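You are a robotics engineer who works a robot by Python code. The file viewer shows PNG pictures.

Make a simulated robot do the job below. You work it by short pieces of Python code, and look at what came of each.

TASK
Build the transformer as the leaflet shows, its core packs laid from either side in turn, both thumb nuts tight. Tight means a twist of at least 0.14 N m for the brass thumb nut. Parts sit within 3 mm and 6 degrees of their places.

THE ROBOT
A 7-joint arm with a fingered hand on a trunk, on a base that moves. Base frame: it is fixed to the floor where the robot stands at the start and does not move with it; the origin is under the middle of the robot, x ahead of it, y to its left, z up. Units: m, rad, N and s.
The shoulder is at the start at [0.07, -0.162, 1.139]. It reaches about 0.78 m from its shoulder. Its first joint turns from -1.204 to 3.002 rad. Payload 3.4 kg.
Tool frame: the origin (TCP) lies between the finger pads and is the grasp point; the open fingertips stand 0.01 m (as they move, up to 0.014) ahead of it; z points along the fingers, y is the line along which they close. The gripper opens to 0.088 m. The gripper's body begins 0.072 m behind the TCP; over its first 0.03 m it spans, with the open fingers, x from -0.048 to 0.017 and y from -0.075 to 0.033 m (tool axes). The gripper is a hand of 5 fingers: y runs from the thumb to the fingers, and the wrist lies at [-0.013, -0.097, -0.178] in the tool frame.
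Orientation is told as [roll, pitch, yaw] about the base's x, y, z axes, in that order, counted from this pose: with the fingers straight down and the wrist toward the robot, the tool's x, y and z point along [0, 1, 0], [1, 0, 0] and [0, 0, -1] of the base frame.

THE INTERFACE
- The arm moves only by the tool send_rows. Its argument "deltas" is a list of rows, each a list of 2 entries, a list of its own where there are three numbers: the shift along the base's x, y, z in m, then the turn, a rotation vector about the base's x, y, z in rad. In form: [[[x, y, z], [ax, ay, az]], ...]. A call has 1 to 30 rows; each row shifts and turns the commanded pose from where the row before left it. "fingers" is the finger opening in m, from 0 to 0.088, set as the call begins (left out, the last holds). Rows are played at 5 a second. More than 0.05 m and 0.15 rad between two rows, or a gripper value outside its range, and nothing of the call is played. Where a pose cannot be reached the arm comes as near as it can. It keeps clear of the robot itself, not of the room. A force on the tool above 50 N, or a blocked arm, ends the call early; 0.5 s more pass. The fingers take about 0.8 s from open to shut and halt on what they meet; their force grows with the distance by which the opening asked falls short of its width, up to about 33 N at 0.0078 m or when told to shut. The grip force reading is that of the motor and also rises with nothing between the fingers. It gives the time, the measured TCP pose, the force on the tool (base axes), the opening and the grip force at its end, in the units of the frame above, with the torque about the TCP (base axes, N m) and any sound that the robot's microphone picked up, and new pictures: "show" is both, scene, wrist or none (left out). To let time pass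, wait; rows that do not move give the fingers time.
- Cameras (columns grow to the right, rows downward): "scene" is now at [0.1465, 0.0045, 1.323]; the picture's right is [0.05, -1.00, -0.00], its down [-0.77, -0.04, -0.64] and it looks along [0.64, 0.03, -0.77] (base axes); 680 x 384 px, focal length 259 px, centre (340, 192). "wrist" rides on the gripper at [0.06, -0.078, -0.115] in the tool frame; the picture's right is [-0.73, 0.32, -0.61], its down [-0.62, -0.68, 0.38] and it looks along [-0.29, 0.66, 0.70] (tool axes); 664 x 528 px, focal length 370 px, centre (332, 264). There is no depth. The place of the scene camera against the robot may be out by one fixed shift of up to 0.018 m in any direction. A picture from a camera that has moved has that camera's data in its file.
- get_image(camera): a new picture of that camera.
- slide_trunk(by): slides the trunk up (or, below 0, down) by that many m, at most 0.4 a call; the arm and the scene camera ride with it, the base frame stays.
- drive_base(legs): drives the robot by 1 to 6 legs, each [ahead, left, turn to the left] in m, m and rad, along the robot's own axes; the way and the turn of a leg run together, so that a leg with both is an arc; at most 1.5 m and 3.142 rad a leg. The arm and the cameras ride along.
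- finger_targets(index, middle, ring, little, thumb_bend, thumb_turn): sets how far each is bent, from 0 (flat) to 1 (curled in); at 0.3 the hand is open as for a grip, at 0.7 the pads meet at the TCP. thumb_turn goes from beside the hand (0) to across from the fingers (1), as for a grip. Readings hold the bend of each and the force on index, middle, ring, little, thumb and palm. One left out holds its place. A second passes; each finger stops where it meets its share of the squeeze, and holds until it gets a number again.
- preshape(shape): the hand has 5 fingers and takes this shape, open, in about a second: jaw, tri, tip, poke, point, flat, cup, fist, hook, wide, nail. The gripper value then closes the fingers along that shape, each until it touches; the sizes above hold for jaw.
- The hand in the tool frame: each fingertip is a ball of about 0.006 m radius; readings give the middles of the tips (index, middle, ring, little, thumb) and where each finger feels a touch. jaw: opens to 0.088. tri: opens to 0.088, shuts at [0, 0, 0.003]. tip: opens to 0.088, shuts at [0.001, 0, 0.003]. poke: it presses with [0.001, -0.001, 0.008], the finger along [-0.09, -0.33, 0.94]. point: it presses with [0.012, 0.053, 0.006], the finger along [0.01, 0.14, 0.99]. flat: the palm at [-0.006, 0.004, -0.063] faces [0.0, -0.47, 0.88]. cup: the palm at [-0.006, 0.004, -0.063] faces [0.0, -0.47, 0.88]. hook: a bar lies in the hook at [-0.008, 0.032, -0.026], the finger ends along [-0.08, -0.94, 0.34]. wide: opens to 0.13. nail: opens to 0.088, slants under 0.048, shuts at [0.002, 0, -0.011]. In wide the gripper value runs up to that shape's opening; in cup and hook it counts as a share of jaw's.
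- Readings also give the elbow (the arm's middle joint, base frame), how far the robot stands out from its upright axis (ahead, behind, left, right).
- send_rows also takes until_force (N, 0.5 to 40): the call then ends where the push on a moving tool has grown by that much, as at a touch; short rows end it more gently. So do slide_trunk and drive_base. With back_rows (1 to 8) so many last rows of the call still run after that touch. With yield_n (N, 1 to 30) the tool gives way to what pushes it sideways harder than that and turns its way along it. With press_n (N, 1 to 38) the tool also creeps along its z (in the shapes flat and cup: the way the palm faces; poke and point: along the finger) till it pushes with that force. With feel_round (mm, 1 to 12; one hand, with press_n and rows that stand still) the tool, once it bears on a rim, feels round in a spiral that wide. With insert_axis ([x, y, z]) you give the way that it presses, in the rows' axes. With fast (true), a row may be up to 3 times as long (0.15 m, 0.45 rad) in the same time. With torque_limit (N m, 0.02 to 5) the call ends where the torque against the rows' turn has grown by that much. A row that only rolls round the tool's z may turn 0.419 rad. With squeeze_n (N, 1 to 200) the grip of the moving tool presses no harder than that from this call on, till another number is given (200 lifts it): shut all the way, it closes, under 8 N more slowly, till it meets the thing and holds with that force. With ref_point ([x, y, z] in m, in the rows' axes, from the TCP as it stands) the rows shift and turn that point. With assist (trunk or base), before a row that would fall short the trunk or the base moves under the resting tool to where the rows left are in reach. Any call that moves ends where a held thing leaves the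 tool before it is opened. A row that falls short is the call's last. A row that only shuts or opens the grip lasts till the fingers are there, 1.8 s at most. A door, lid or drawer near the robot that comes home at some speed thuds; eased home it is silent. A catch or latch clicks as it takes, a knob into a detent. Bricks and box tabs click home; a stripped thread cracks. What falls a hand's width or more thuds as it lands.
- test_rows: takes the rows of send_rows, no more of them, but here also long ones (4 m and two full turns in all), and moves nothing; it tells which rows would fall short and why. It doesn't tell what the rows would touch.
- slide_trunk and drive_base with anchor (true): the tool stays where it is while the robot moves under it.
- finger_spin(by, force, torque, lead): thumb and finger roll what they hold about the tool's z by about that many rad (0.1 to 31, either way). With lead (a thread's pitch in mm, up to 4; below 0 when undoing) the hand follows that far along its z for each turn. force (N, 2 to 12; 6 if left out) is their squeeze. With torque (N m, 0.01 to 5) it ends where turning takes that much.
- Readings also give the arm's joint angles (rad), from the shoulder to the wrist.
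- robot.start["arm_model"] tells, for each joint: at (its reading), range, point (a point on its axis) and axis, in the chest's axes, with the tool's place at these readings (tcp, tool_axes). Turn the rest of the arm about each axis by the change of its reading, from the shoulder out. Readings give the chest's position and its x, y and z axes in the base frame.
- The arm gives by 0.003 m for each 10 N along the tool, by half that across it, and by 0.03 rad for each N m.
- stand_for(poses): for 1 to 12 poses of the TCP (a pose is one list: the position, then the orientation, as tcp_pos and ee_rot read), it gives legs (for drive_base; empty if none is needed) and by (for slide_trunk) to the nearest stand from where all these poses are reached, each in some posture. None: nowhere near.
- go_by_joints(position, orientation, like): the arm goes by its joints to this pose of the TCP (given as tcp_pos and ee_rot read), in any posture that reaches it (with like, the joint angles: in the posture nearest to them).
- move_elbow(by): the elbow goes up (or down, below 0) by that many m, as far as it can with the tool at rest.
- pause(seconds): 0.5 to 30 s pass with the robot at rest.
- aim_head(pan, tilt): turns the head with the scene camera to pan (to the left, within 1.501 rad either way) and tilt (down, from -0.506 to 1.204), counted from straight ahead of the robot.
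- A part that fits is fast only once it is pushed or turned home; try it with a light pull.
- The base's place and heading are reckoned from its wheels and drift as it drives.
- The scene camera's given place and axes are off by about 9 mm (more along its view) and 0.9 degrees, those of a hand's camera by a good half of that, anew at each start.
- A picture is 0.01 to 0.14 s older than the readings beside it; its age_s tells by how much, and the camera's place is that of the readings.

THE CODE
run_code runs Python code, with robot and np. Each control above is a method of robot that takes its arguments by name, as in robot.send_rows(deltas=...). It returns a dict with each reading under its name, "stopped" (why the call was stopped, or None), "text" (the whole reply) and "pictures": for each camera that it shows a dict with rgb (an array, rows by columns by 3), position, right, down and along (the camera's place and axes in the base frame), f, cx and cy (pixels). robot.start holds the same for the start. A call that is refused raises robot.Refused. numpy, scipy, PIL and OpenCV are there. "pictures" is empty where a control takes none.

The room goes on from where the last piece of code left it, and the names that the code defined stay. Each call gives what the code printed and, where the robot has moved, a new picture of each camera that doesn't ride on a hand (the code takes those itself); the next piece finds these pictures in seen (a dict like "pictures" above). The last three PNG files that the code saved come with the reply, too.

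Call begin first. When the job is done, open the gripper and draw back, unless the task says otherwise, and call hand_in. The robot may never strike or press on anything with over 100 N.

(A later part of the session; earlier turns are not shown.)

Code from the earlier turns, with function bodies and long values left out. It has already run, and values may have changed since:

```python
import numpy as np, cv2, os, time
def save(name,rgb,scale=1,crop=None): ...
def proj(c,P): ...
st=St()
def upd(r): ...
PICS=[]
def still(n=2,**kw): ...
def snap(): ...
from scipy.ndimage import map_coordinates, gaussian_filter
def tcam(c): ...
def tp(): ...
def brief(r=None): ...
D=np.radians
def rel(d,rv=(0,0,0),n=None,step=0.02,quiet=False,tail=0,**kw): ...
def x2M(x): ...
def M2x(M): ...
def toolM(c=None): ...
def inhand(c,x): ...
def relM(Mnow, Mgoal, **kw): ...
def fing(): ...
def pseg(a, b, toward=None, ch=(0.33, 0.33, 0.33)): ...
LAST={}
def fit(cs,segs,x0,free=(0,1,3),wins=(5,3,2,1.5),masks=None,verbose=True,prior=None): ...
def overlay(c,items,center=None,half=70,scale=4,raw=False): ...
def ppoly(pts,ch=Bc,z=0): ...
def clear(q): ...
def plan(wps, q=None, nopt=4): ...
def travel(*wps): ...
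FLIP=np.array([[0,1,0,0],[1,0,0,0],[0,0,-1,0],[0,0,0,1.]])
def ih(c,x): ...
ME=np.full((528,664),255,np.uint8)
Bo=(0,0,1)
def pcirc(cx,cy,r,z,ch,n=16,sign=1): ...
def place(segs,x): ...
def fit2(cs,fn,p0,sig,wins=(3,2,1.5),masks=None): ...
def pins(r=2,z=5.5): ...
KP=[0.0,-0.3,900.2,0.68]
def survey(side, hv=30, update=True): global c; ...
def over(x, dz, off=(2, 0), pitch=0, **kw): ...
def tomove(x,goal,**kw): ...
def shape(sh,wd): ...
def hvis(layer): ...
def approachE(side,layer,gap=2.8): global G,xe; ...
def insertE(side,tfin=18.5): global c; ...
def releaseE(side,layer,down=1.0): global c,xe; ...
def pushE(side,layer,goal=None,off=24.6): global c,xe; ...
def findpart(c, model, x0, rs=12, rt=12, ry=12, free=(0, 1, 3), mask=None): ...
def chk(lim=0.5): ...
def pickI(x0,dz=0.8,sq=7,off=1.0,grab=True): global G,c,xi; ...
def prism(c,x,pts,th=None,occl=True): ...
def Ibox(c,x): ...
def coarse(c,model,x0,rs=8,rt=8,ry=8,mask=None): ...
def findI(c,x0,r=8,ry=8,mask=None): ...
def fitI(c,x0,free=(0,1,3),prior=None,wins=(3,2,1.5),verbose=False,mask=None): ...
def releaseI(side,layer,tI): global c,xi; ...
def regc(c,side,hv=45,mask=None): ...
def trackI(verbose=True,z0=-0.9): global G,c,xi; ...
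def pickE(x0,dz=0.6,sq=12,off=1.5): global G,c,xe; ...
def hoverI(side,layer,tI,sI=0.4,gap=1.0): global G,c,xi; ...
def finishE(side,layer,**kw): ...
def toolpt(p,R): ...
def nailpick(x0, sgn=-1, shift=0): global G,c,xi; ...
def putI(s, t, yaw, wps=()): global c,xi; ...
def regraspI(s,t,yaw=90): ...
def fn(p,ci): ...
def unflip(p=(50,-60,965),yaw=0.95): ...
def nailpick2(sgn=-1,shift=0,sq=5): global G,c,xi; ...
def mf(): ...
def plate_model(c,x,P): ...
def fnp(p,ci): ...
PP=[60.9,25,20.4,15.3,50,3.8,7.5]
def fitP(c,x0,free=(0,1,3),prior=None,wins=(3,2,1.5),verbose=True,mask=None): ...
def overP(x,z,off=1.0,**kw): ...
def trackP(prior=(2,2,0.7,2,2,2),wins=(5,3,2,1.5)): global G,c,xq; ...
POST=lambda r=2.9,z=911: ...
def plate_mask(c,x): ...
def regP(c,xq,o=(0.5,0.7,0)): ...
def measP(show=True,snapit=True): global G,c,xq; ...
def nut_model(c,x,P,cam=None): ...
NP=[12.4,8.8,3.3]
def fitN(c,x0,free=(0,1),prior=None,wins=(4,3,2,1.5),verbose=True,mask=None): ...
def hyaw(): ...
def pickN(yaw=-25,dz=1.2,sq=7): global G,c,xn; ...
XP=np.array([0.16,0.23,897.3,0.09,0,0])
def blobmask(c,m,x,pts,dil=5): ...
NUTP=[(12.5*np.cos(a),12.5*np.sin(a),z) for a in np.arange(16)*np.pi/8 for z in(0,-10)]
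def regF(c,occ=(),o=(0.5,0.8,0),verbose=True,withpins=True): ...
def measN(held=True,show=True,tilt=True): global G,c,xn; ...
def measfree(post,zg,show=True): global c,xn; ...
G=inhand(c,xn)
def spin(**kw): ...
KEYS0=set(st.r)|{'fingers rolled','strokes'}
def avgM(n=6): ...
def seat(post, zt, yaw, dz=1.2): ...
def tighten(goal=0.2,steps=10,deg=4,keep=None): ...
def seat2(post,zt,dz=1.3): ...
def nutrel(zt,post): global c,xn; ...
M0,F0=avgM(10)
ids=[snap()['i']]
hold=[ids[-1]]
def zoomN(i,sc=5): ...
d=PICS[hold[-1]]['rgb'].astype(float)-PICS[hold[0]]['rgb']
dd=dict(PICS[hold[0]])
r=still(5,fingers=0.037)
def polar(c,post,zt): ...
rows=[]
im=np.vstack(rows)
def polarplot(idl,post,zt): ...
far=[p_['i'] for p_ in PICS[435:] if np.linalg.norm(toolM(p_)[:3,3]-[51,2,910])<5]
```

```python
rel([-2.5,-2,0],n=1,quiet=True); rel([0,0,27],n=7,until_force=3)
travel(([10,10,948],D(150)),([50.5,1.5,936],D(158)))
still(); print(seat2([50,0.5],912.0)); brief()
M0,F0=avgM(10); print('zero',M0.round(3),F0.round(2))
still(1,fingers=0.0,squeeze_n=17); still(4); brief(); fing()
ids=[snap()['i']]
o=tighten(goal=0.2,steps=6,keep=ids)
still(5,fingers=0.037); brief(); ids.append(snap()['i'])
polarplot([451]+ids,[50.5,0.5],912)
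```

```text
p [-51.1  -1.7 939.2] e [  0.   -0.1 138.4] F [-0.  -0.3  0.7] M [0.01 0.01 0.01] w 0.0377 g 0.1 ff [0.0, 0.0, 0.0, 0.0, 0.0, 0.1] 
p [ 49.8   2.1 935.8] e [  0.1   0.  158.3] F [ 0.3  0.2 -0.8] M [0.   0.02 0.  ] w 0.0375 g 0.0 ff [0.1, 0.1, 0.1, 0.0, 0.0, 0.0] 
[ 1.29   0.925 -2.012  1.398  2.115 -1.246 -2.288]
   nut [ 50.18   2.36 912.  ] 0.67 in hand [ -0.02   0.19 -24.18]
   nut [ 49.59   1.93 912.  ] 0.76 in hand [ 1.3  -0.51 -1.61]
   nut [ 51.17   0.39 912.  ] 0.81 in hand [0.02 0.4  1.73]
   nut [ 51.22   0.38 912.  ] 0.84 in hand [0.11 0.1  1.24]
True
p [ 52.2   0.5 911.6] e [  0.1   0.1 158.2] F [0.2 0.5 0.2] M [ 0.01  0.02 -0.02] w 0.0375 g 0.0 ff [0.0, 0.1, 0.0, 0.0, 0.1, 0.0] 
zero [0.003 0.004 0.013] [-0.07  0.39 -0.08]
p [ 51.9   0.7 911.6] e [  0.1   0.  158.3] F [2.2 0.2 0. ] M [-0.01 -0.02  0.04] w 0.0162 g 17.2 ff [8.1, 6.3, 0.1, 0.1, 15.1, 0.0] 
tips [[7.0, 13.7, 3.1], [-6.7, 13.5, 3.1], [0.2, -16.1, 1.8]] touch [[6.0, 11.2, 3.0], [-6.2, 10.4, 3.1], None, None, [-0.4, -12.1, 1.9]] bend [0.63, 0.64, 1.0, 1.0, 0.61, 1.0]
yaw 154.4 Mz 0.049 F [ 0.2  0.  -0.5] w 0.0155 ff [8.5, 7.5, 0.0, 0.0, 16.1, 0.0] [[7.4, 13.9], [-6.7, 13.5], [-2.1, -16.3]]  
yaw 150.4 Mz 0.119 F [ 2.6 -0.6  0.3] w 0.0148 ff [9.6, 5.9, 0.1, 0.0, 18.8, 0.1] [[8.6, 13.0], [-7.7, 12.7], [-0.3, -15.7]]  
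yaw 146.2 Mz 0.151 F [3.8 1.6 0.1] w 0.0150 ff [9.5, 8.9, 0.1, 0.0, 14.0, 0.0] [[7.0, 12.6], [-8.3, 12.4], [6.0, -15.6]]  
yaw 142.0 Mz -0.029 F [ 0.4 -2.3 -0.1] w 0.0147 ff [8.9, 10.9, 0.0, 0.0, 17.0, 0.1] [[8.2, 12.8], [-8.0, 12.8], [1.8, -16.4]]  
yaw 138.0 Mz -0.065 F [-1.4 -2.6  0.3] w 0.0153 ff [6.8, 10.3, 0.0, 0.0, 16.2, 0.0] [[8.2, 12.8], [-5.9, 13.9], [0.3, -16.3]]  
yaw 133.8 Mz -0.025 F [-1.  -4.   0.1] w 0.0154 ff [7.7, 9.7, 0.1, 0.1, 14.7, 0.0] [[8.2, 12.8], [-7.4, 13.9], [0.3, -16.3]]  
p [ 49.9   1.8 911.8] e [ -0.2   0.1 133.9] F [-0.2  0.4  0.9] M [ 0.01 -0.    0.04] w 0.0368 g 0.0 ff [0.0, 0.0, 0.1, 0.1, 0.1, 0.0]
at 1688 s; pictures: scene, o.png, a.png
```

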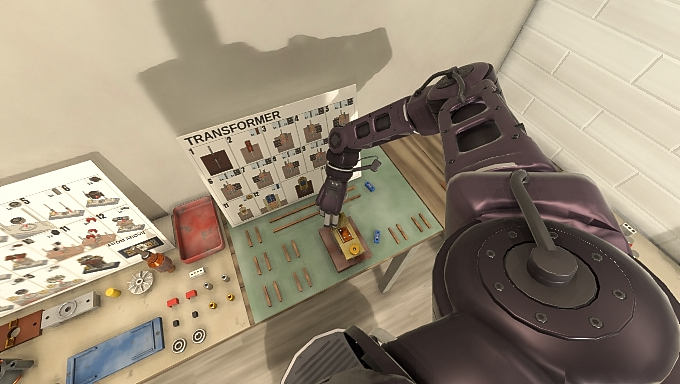

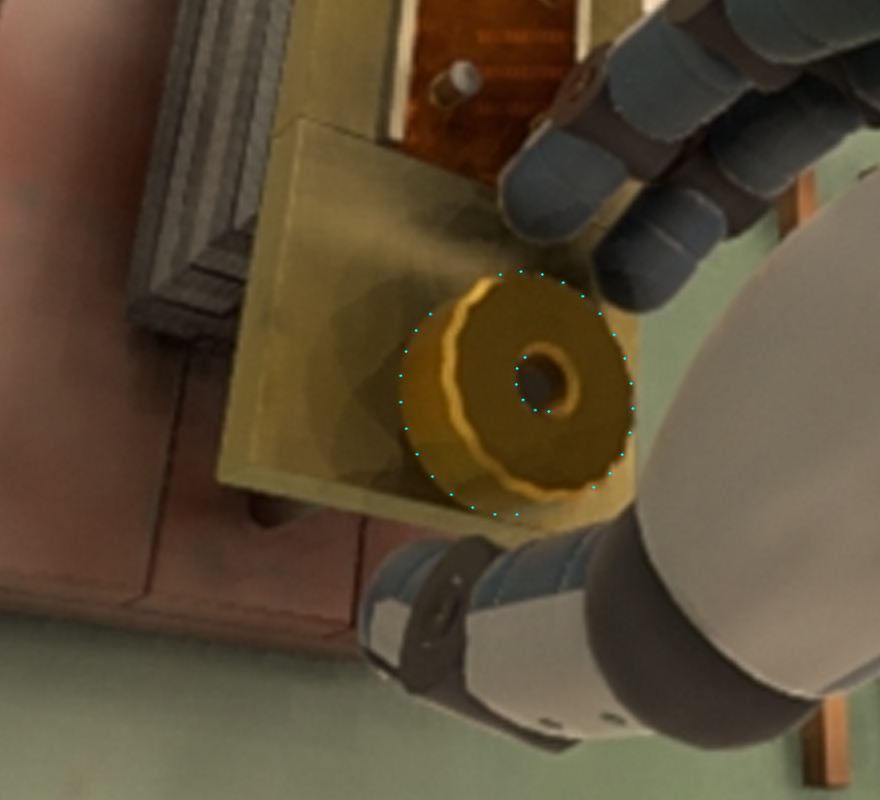

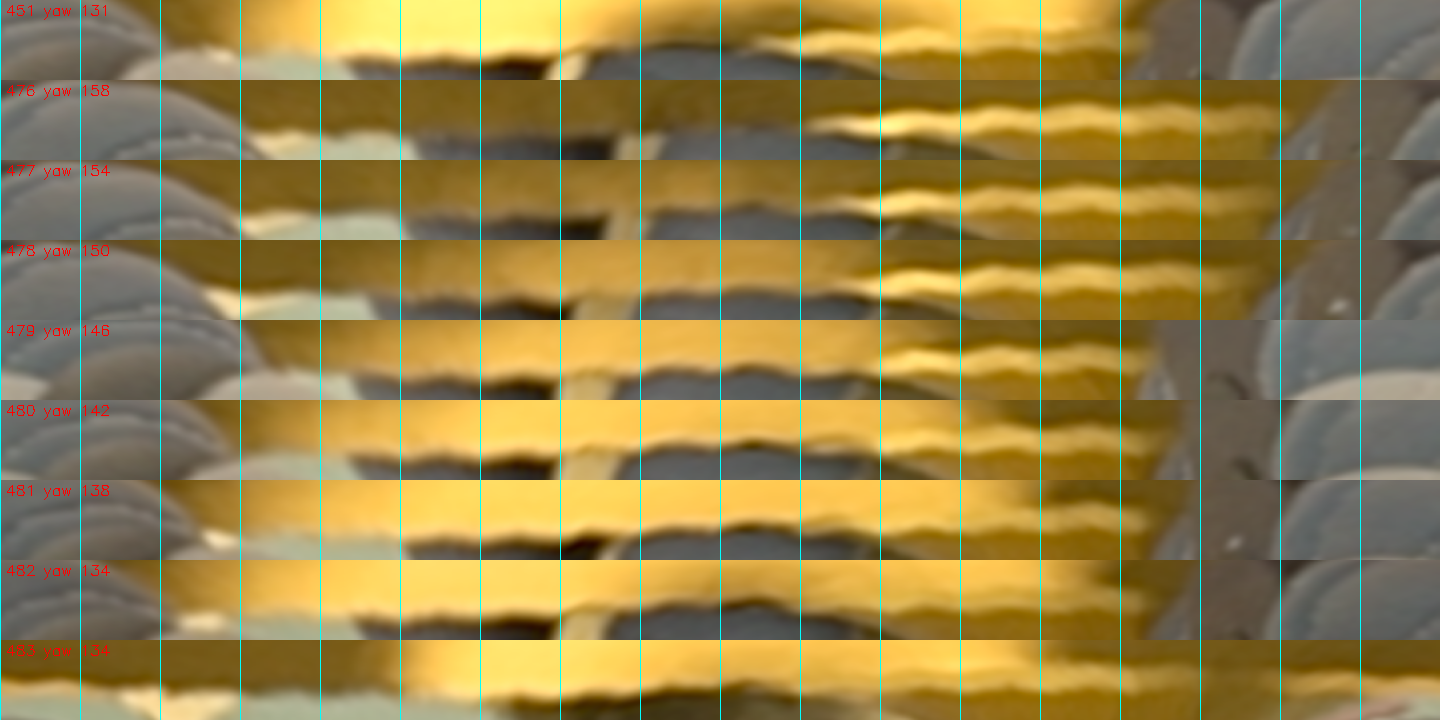

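```python
rel([0,0,30],n=7,until_force=3)
def blk_model(c,x,P):
    Lh,Wh,h,hx,hr=P; x=np.r_[x,[0]*(6-len(x))]
    out=prism(c,x,[(-Lh,-Wh),(Lh,-Wh),(Lh,Wh),(-Lh,Wh)],h)
    for sx in(-1,1): out+=pcirc(sx*hx,0,hr,0,(0.33,0.33,0.33),10,-1)+pcirc(sx*DOT[0],0,DOT[1],DOT[2],(1,0,-1),8)
    return out
DOT=[3.7,2.2,0.5]
BP=[17.5,6,13,11,2.6]
B1=[-21,-92,837.5,-39]; B2=[135,-157,837.5,8]
ims=[]
for i,B in ((331,B1),(347,B1),(363,B1),(279,B2),(349,B2),(348,B2)):
    ims.append(overlay(PICS[i],[(blk_model(PICS[i],B,BP),B)],half=55,scale=4.5))
save('a.png',np.vstack([np.hstack(ims[:3]),np.hstack(ims[3:])]))
```

```text
p [ 50.1   0.7 943. ] e [ -0.2   0.1 133.9] F [ 0.4 -0.4 -0.1] M [ 0.01  0.01 -0.01] w 0.0368 g 0.1 ff [0.0, 0.0, 0.0, 0.1, 0.1, 0.1]
at 1690 s; pictures: scene, a.png
```

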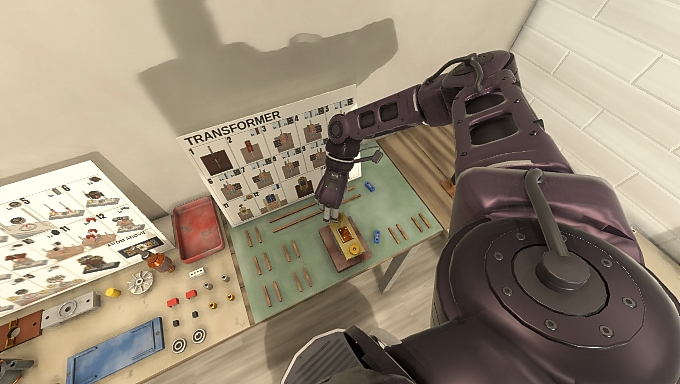

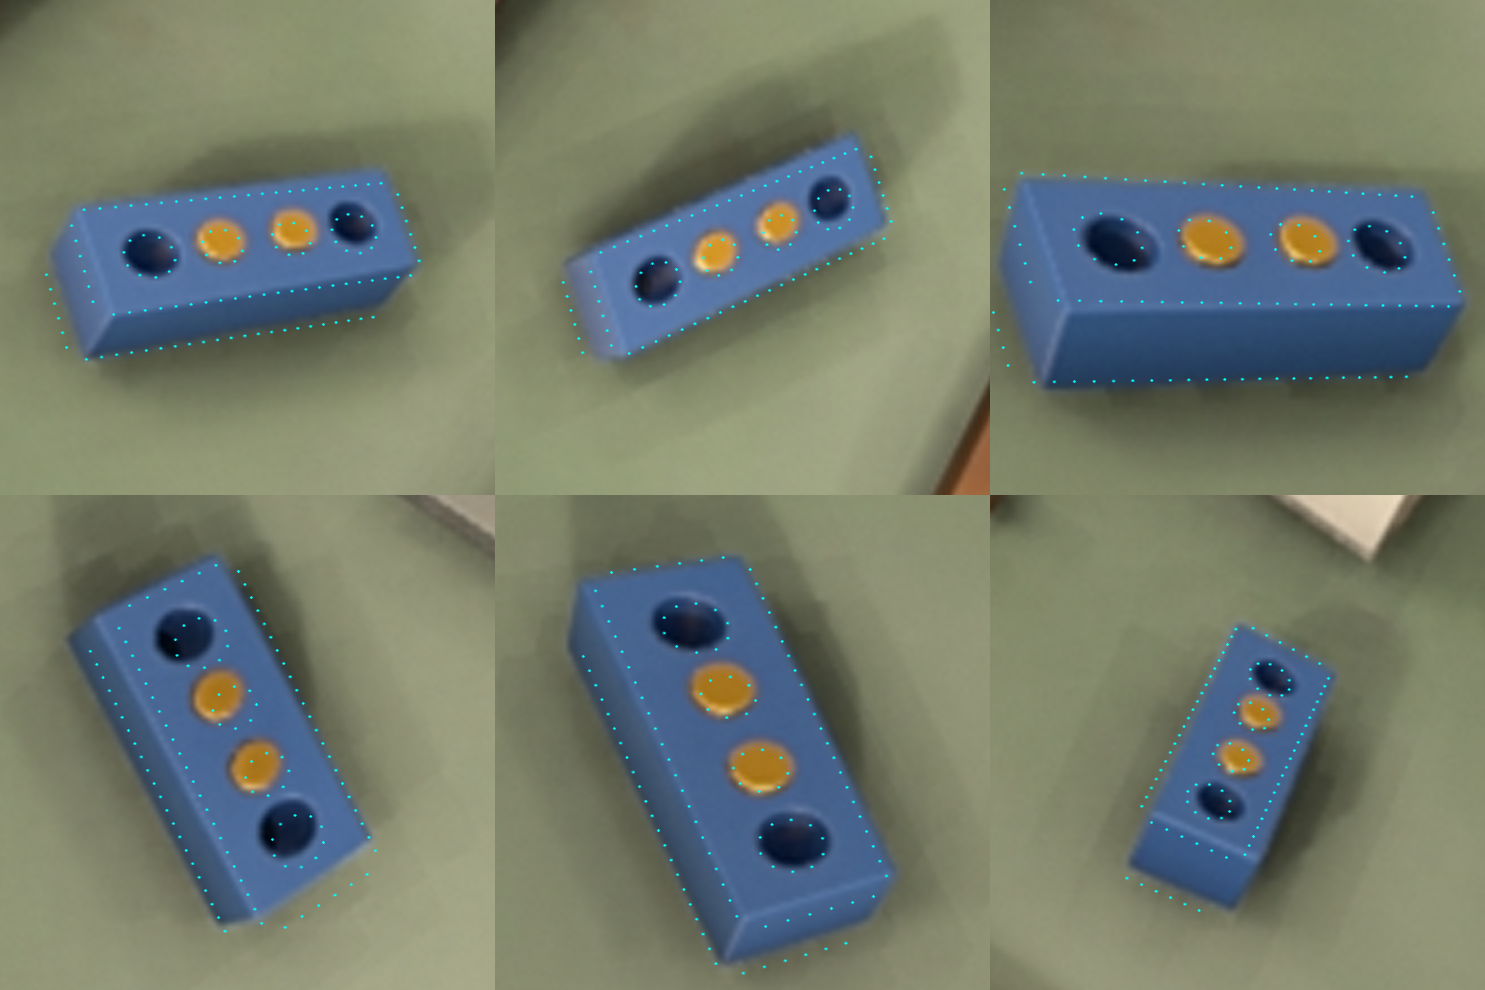

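```python
sets=((331,0),(347,0),(363,0),(279,1),(349,1),(348,1)); cs=[PICS[i] for i,_ in sets]
def fnb(p,ci):
    DOT[:]=[p[4],p[5],0.6]; b=sets[ci][1]; B=(B1,B2)[b]; o=p[7+3*b:10+3*b]; e=p[13+3*ci:16+3*ci]
    return place(blk_model(cs[ci],B,[p[0],p[1],p[2],11,p[3]]),[o[0]+e[0],o[1]+e[1],p[6]+e[2],o[2]])
pb=fit2(cs,fnb,[17,6.3,12,2.7,4.2,2.5,837,-20.7,-91.7,-38.5,135.3,-156.5,9]+[0]*18,[1,1,2,.5,1,.5,2,2,2,3,2,2,3]+[0.6]*18,wins=(5,4,3,2,1.5),masks=[ME]*6)
print(pb[:13].round(2),LAST['med']); print(LAST['sd'][:13].round(2)); print(pb[13:].round(1))
BP=[pb[0],pb[1],pb[2],11,pb[3]]; DOT[:]=[pb[4],pb[5],0.6]; B1=[pb[7],pb[8],pb[6],pb[9]]; B2=[pb[10],pb[11],pb[6],pb[12]]
ims=[overlay(c_,[(fnb(pb,i),[0,0,0,0])],half=55,scale=4.5) for i,c_ in enumerate(cs)]
save('a.png',np.vstack([np.hstack(ims[:3]),np.hstack(ims[3:])]))
```

```text
[  16.92    6.42   12.45    2.75    4.      2.53  836.48  -20.03  -91.74  -36.57  136.18 -157.05   10.04] 0.12193821930793532
[0.06 0.02 0.1  0.03 0.05 0.04 0.54 0.42 0.34 0.13 0.4  0.35 0.1 ]
[ 0.2  0.3  0.1 -0.2  0.3 -0.1  0.1 -0.6  0.2  0.3  0.5 -0.7 -0.4 -0.   0.2  0.2 -0.6  0.2]
at 1690 s; pictures: a.png
```

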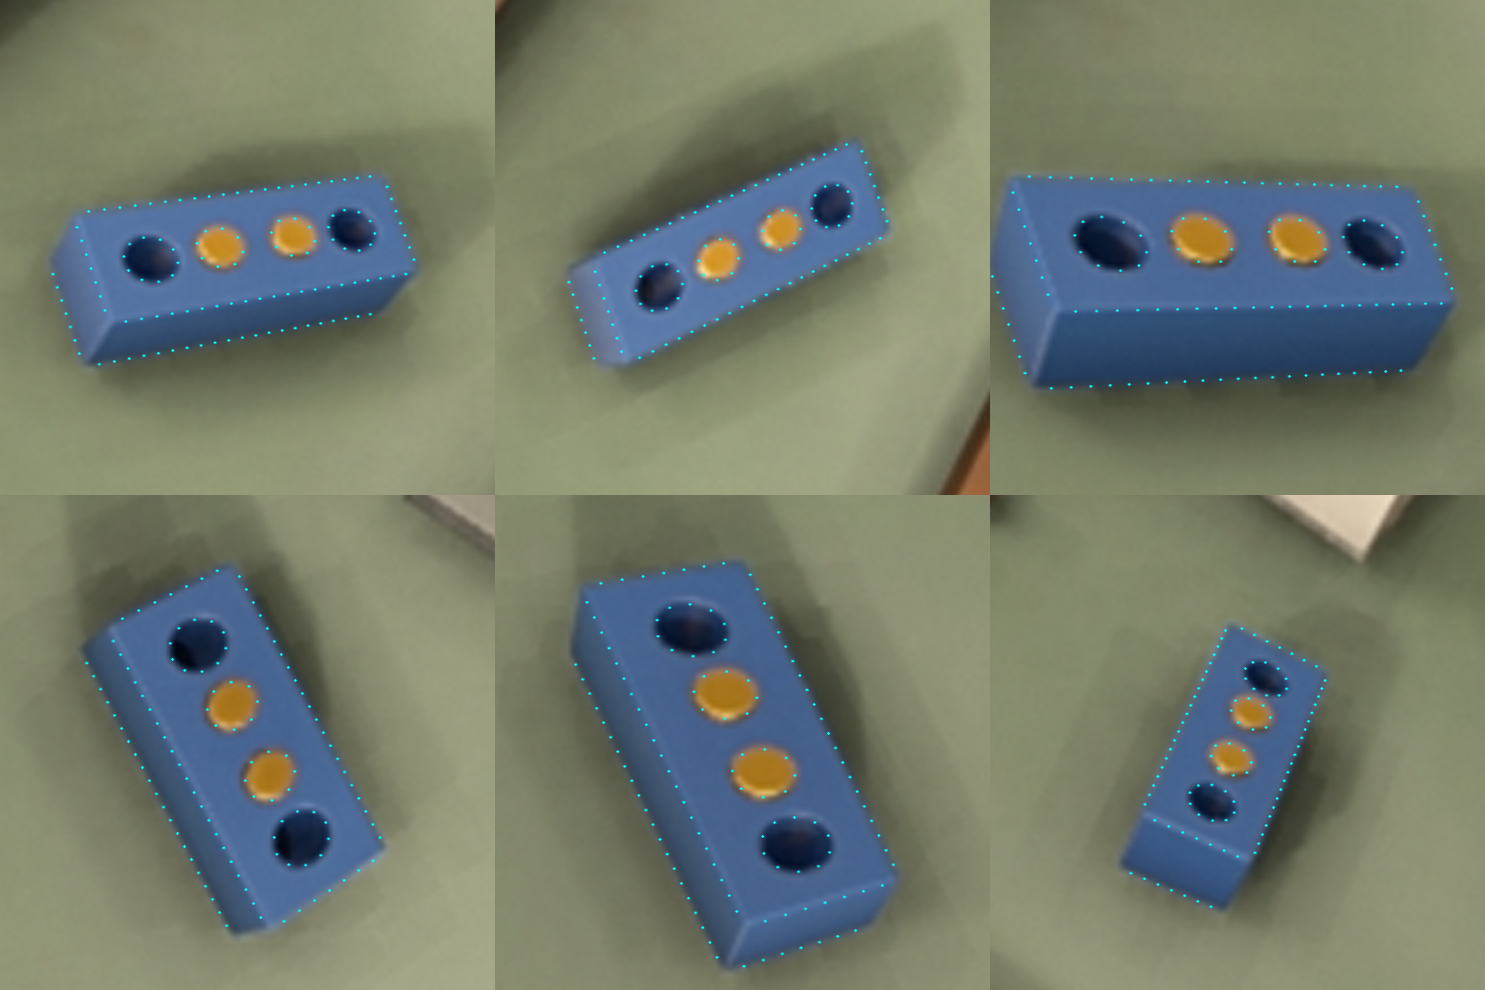

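```python
BP=[17,6.45,12.5,11,2.75]; B1[2]=B2[2]=836.7
travel(([20,50,960],D(120)),([10,60,960],D(90)),([10,60,960],0.3),([10,-40,960],0))
r=upd(robot.slide_trunk(by=0.045,anchor=True)); brief(); print(r['chest position'])
shape('tip',0.046)
wps=(([-15,-95,940],D(-30)),([B1[0],B1[1],900],D(B1[3])),([B1[0],B1[1],865],D(B1[3])))
pl=plan(wps+(([B1[0],B1[1],835],D(B1[3])),))
for a,q,ok,e in pl:
    if e or not ok: print(a.round(1),q.round(2),ok,np.round(clear(q)))
travel(*wps[:2]); 
def fitB(c,x0,free=(0,1,3),prior=None,wins=(4,3,2,1.5),verbose=True,mask=None):
    x0=np.r_[x0,[0]*(6-len(x0))]
    return fit([c],blk_model(c,x0,BP),x0,free=free,masks=[ME if mask is None else mask],prior=prior,wins=wins,verbose=verbose)
r=rel([0,0,-35],n=10,until_force=3,tail=2)
c=snap(); xb=fitB(c,B1); save('o.png',overlay(c,[(blk_model(c,xb,BP),xb)],center=(260,300),half=(200,180),scale=2.5))
```

```text
p [  9.4 -40.3 960.9] e [ 0.  -0.2  0.1] F [-0.7 -0.2  0. ] M [-0.02  0.01  0.  ] w 0.0368 g 0.1 ff [0.0, 0.1, 0.0, 0.0, 0.0, 0.1] 
[ 0.344  1.44  -1.279  2.297 -0.005 -1.     1.733]
p [  9.8 -39.6 959.8] e [-0.  -0.1  0.2] F [-0.1 -0.7  1.1] M [0.   0.   0.02] w 0.0368 g 0.1 ff [0.0, 0.0, 0.0, 0.1, 0.0, 0.1] 
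[0.0359, 0.2208, 1.395]
[-15.  -95.  940.   -0.5   0. ] [-0.6   0.82 -0.1   2.12 -0.07 -1.18  1.45] True [168. 926.]
[-20.  -91.7 900.   -0.6   0. ] [-0.53  0.35  0.13  1.98 -0.19 -1.1   1.07] True [166. 886.]
[-20.  -91.7 865.   -0.6   0. ] [-0.48  0.24  0.18  1.84 -0.24 -0.97  0.99] True [157. 851.]
[-20.  -91.7 835.   -0.6   0. ] [-0.46  0.3   0.09  1.7  -0.29 -0.89  1.13] True [150. 821.]
p [-20.7 -91.8 900.9] e [  0.3   0.2 -36.3] F [ 0.4 -0.3 -0.1] M [-0.   -0.02  0.  ] w 0.0459 g 0.2 ff [0.0, 0.0, 0.0, 0.1, 0.1, 0.0] 
[-0.541  0.386  0.11   1.984 -0.182 -1.107  1.108]
p [-20.2 -92.2 865.7] e [  0.3   0.2 -36.2] F [-0.2  0.5 -0.1] M [ 0.01 -0.01 -0.01] w 0.0459 g 0.0 ff [0.0, 0.0, 0.1, 0.0, 0.0, 0.0] 
fit [-19.95 -92.13 836.7  -36.49   0.     0.  ] med 0.14 inl 0.96
at 1711 s; pictures: scene, o.png
```

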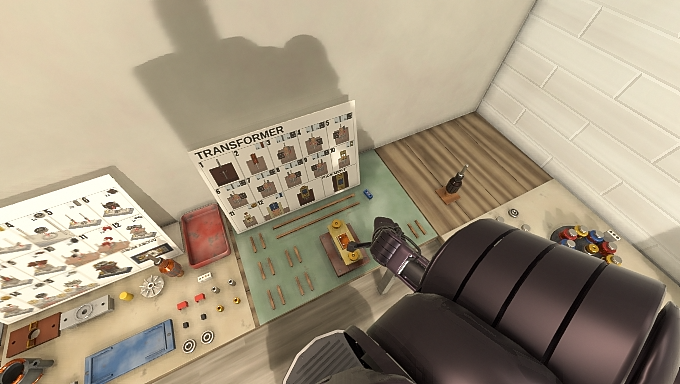

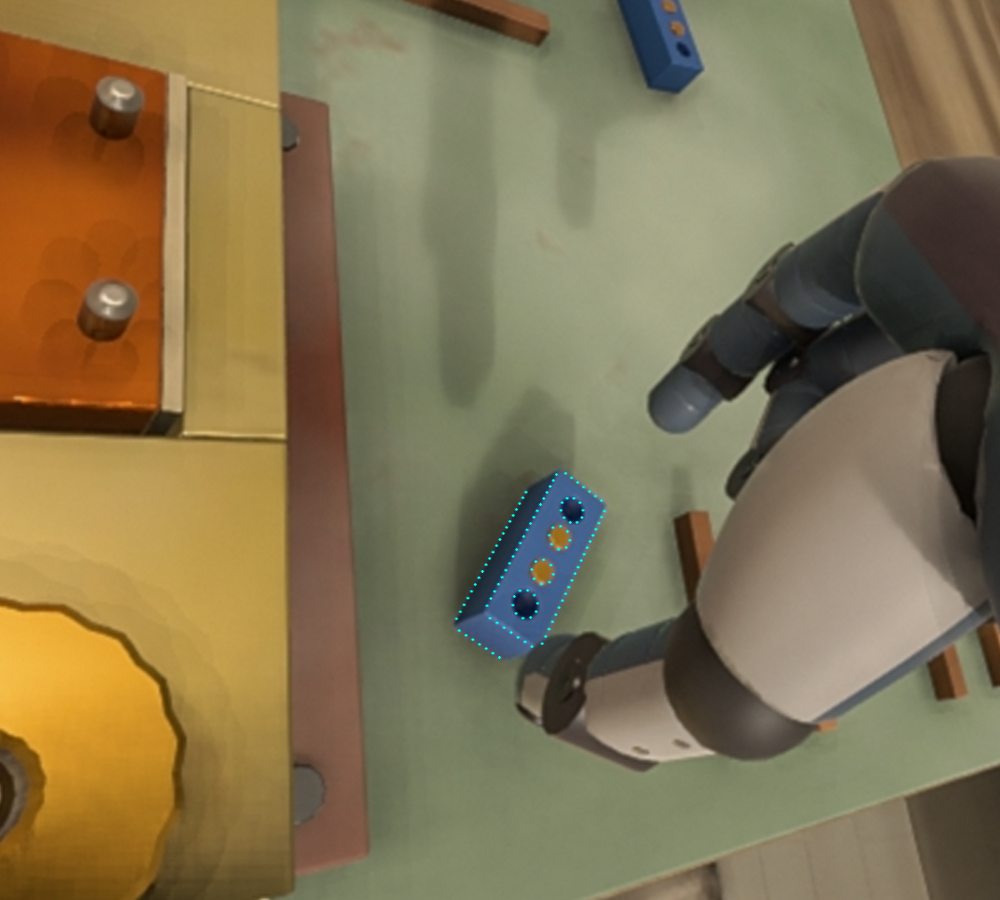

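```python
def pickB(dz=0.7,sq=8):
    global c,xb,G
    def ov(z,k=1,**kw):
        T=toolM(c); Gl=x2M([xb[0],xb[1],xb[2]+z,xb[3]])@x2M([0.3,0,0,0])@FLIP; Gl[:3,3]=T[:3,3]+k*(Gl[:3,3]-T[:3,3]); return relM(T,Gl,**kw)
    r=ov(10,until_force=2.5,step=0.004,tail=1,quiet=True)
    if r['stopped']: raise RuntimeError('touched')
    c=snap(); xb=fitB(c,xb,(0,1,2,3),(2,2,0.6,2,1,1)); chk(0.5)
    r=ov(-dz,until_force=2.5,step=0.002,tail=2)
    if r['stopped']: raise RuntimeError('touched')
    for k in range(4):
        c=snap(); xb=fitB(c,[xb[0],xb[1],836.7,xb[3]],(0,1,2,3),(2,2,0.6,2,1,1)); e=ih(c,xb); print(e); chk(0.4)
        if abs(e[1])<0.45 and abs(e[2]-dz)<0.7 and abs(e[0])<1.5: break
        if k<3: ov(-dz,0.65,tail=2,quiet=True)
    a=overlay(c,[(blk_model(c,xb,BP),xb)],half=70,scale=4)
    still(1,fingers=0.0,squeeze_n=sq); still(3); brief(); fing()
    if not 0.026<st.r['grip_width']<0.036: raise RuntimeError('bad grip')
    G=FLIP@x2M([-0.5,e[1],e[2],0,0,0])
    rel([0,0,8],n=2,tail=1,quiet=True); rel([0,0,14],n=2,tail=2)
    c=snap(); xb=fitB(c,M2x(toolM(c)@G),range(6),(2,2,0.4,2,3,3),wins=(6,4,3,2,1.5)); print(ih(c,xb)); G=inhand(c,xb); fing()
    save('o.png',np.hstack([a,overlay(c,[(blk_model(c,xb,BP),xb)],half=70,scale=4)]))
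pickB()
```

```text
fit [-20.98 -92.63 836.69 -36.55   0.     0.  ] med 0.11 inl 1.2
p [-20.1 -93.3 835.3] e [  0.   -0.3 -36.7] F [-0.1  0.4  0.5] M [-0.05 -0.    0.01] w 0.0459 g 0.1 ff [0.0, 0.0, 0.0, 0.1, 0.0, 0.0] 
fit [-20.61 -91.27 836.27 -36.6    0.     0.  ] med 0.11 inl 1.2
[-0.87  0.69  0.68  0.12  0.02  0.36]
fit [-20.69 -91.95 836.73 -36.63   0.     0.  ] med 0.09 inl 1.19
[ 0.24 -0.21  0.8   0.13  0.14 -0.13]
p [-21.3 -91.6 835.4] e [ -0.2   0.1 -36.8] F [0.6 0.2 0.3] M [-0.01  0.    0.  ] w 0.0297 g 8.0 ff [7.4, 0.0, 0.0, 0.0, 7.3, 0.0] 
tips [[1.5, 20.7, 2.5], [-7.0, -1.9, -48.8], [0.6, -22.2, 2.2]] touch [[1.4, 15.6, 2.7], None, None, None, [0.2, -18.3, 2.3]] bend [0.57, 1.0, 1.0, 1.0, 0.56, 1.0]
p [-20.6 -92.7 856.7] e [ -0.2   0.1 -36.8] F [-0.6  0.3 -0.4] M [0.   0.02 0.  ] w 0.0297 g 7.5 ff [7.3, 0.0, 0.0, 0.0, 7.4, 0.0] 
fit [-20.26 -92.92 858.03 -36.04   1.25  -0.41] med 0.13 inl 1.24
[ 0.02 -0.53  0.64  0.7   1.38 -0.45]
tips [[1.5, 20.7, 2.5], [-7.0, -1.9, -48.8], [0.6, -22.2, 2.2]] touch [[1.0, 16.1, 3.2], None, None, None, [-0.3, -18.1, 1.5]] bend [0.57, 1.0, 1.0, 1.0, 0.56, 1.0]
at 1719 s; pictures: scene, o.png
```

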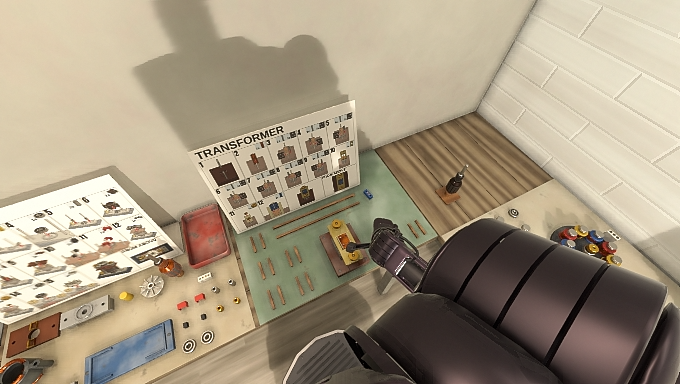

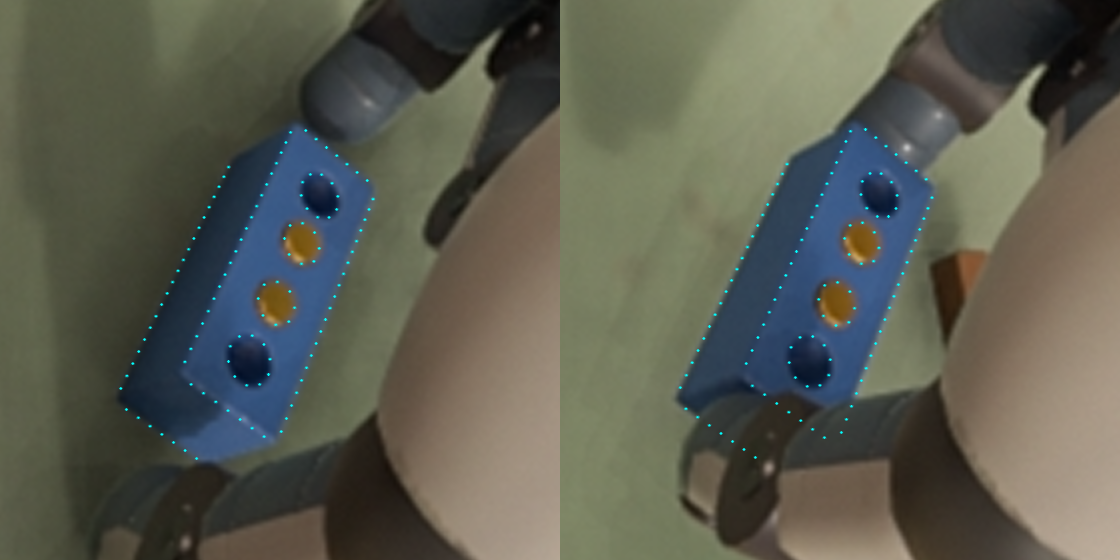

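```python
r=rel([0,0,80],step=0.02,quiet=True)
wps=(([-10,-70,945],D(-15)),([0,-25,940],0),([0,-22,930],0))
pl=plan(wps+(([0,-8,912],0),))
for a,q,ok,e in pl:
    if e or not ok: print(a.round(1),q.round(2),ok,np.round(clear(q)))
travel(*wps); still()
c=snap(); xb=fitB(c,M2x(toolM(c)@G),range(6),(1,1,0.3,2,3,3)); print(ih(c,xb)); G=inhand(c,xb)
BLK=[(sx*17,sy*6.5,z) for sx in(-1,1) for sy in(-1,1) for z in(0,-12.5)]
NUTS=[([50,0,912,0],NUTP),([-50,0,912,0],NUTP)]
mod=regF(c,[(xb,BLK)]+NUTS,withpins=False)
xk=fit([c],pins(2.1,5.1),KP,free=(0,1,3),wins=(3,2,1.5))
save('o.png',overlay(c,[(blk_model(c,xb,BP),M2x(c['TM']@G)),(mod,[0,0,0,0]),(pins(2.1,5.1),xk)],center=(220,340),half=(150,130),scale=4))
```

```text
[-10.  -70.  945.   -0.3   0. ] [-0.62  0.67  0.03  2.14  0.01 -1.04  1.02] True [158. 931.]
[  0. -25. 940.   0.   0.] [-0.27  1.12 -0.64  2.12 -0.08 -0.96  1.46] True [145. 926.]
[  0. -22. 930.   0.   0.] [-0.26  1.09 -0.65  2.09 -0.1  -0.95  1.45] True [143. 916.]
[  0.  -8. 912.   0.   0.] [-0.35  0.9  -0.48  2.03 -0.09 -0.94  1.24] True [138. 898.]
p [  0.5 -22.3 929.3] e [ 0.1 -0.1 -0.2] F [ 0.8 -0.2 -0.2] M [ 0.03 -0.03 -0.03] w 0.0296 g 7.6 ff [7.2, 0.0, 0.0, 0.0, 7.2, 0.1] 
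[-0.298  1.063 -0.593  2.087 -0.094 -0.949  1.415]
fit [  1.08 -22.41 930.56   0.25   0.45  -0.07] med 0.08 inl 1.21
[ 0.25 -0.2   0.57  0.47  0.31  0.  ]
reg [ 0.48 -0.05 -0.17 -0.17] 0.31 0.62 fit [  0.48  -0.32 900.2    0.26   0.     0.  ] med 0.11 inl 0.88
at 1725 s; pictures: scene, o.png
```

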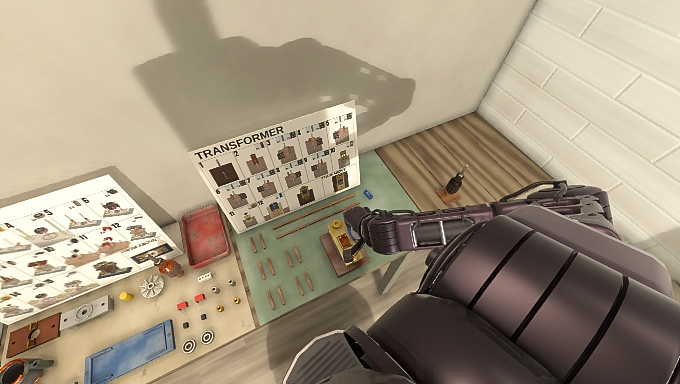

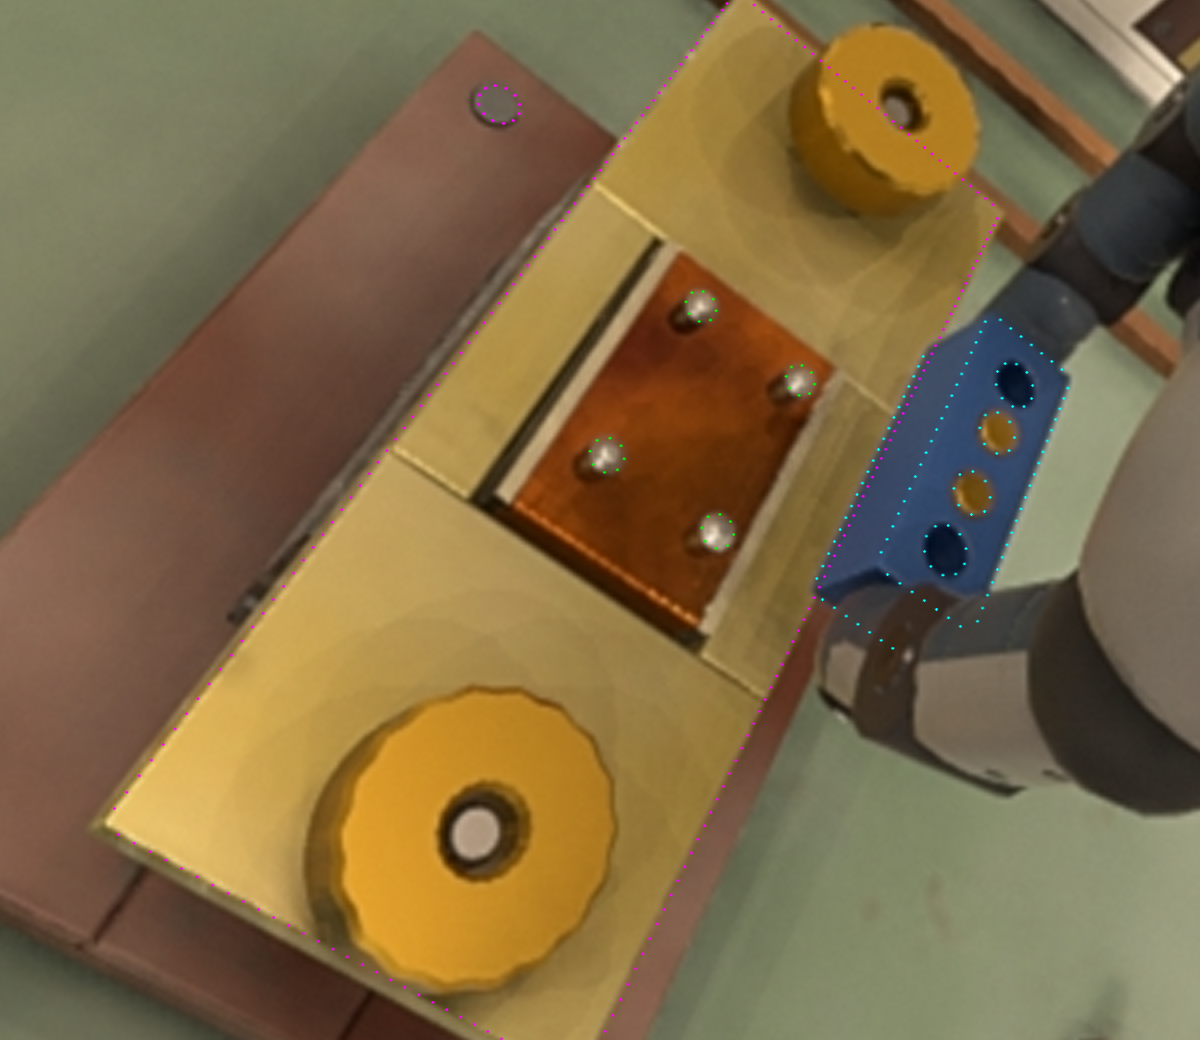

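```python
cand=[p_['i'] for p_ in PICS[472:] if toolM(p_)[2,3]>925 or p_['i']==484]; print(cand,[toolM(PICS[i])[:3,3].round() for i in cand])
cs=[PICS[i] for i in cand]
for c_ in cs: c_.pop('T',None)
def vis_screws(c,m):
    T=tcam(c); Lh,Wh=PP[:2]
    mp=blobmask(c,m,XP,[(sx*Lh,sy*Wh,z) for sx in(-1,1) for sy in(-1,1) for z in(0,-7)],11)
    mp=blobmask(c,mp,[0,0,0,0],[(sx*30,sy*25,z) for sx in(-1,1) for sy in(-1,1) for z in(849,890)],11)
    for x_,pts in NUTS: mp=blobmask(c,mp,x_,pts,11)
    mod=[]
    for a in(-1,1):
        for b in(-1,1):
            u,v=proj(T,np.array([a*54,b*40,849.5])/1000)
            if 8<u<656 and 8<v<520 and mp[int(v),int(u)]>0: mod+=pcirc(a*54,b*40,3.35,849.5,(-0.5,0,1.5),12)*2
    return mod
def nuttop(c,s_,z): 
    x=[s_,0,z,0]; return place(nut_model(c,x,NP)[:14],x)
def platetop(c):
    Lh,Wh=PP[:2]; a=PP[2]
    return ppoly([(-Lh,-Wh),(Lh,-Wh),(Lh,Wh),(-Lh,Wh)],(1,0.5,-0.5))
MS=[ME,ME,blobmask(c,ME,xb,BLK)]
SC=[vis_screws(c_,m) for c_,m in zip(cs,MS)]
def fnA(p,ci):
    e=p[10+4*ci:14+4*ci]
    return place(SC[ci]+nuttop(cs[ci],50,p[0])+nuttop(cs[ci],-50,p[1])+place(platetop(cs[ci]),p[2:6])+place(pins(2.0,5.1),p[6:10]),e)
pa=fit2(cs,fnA,[912,911.7,0.16,0.23,897.3,0.09,0.5,-0.4,900.2,0.2]+[0.5,0.7,0,0]*len(cs),[1,1,1,1,0.6,1,1,1,0.6,1]+[1,1,0.6,0.15]*len(cs),wins=(4,3,2,1.5),masks=MS)
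print(pa[:10].round(2),LAST['med']); print(LAST['sd'][:10].round(2)); print(pa[10:].round(2))
save('a.png',np.hstack([overlay(c_,[(fnA(pa,i),[0,0,0,0])],center=np.clip(proj(tcam(c_),np.array([0,0,0.89])),150,400),half=(140,150),scale=2.2) for i,c_ in enumerate(cs)]))
```

```text
[472, 484, 489] [array([ 50.,   3., 936.]), array([-20., -92., 865.]), array([  1., -22., 930.])]
[913.27 912.45  -0.12   0.18 898.73  -0.63   0.04  -0.47 901.12   0.06] 0.22221884849965592
[0.19 0.26 0.06 0.06 0.18 0.05 0.14 0.09 0.26 0.27]
[ 3.15 -2.08  2.58  0.14  0.42  0.14 -0.02 -0.09  0.57  0.29 -0.55 -0.01]
at 1725 s; pictures: a.png
```

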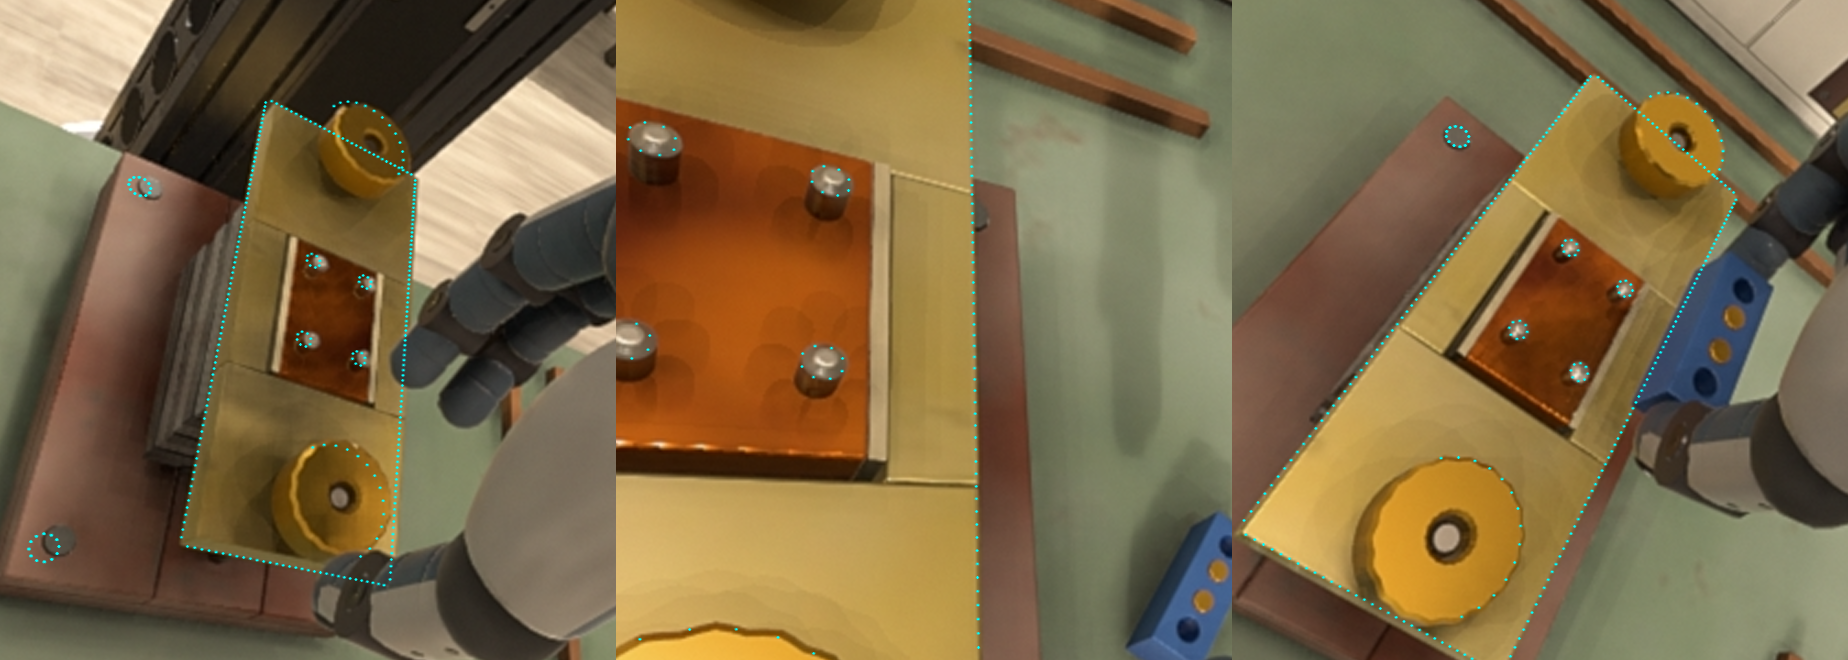

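```python
cs=cs[1:]; MS=MS[1:]; SC=SC[1:]
def coiltop(a=19.1,b=14.33,f=2):
    bi=b-f
    return pseg((-a,bi,0),(a,bi,0),(0,1,0),Bo)+pseg((-a,-bi,0),(a,-bi,0),(0,-1,0),Bo)+pseg((a,-bi,0),(a,bi,0),(1,0,0),(-0.3,1.3,0))
def fnA(p,ci):
    e=p[10+4*ci:14+4*ci]
    return place(SC[ci]+nuttop(cs[ci],50,p[0])+nuttop(cs[ci],-50,p[1])+place(platetop(cs[ci]),p[2:6])+place(pins(2.0,5.1)+coiltop(),p[6:10]),e)
pa=fit2(cs,fnA,[912,911.7,0,0.2,897.5,-0.5,0.5,-0.4,900.2,0.2]+[0.5,0.3,0,0]*len(cs),[.5,.5,1,1,0.3,1,1,1,0.3,1]+[1,1,0.6,0.15]*len(cs),wins=(3,2,1.5),masks=MS)
print(pa[:10].round(2),LAST['med']); print(LAST['sd'][:10].round(2)); print(pa[10:].round(2))
save('a.png',np.hstack([overlay(c_,[(fnA(pa,i),[0,0,0,0])],center=np.clip(proj(tcam(c_),np.array([0,0,0.89])),130,400),half=(120,140),scale=3.3) for i,c_ in enumerate(cs)]))
```

```text
[912.66 911.6    0.03   0.28 898.05  -0.7    0.32  -0.65 900.07   0.16] 0.213722149878049
[0.19 0.26 0.08 0.06 0.17 0.06 0.14 0.07 0.21 0.14]
[ 0.28 -0.01  0.64 -0.03  0.44  0.25  0.07  0.07]
at 1725 s; pictures: a.png
```

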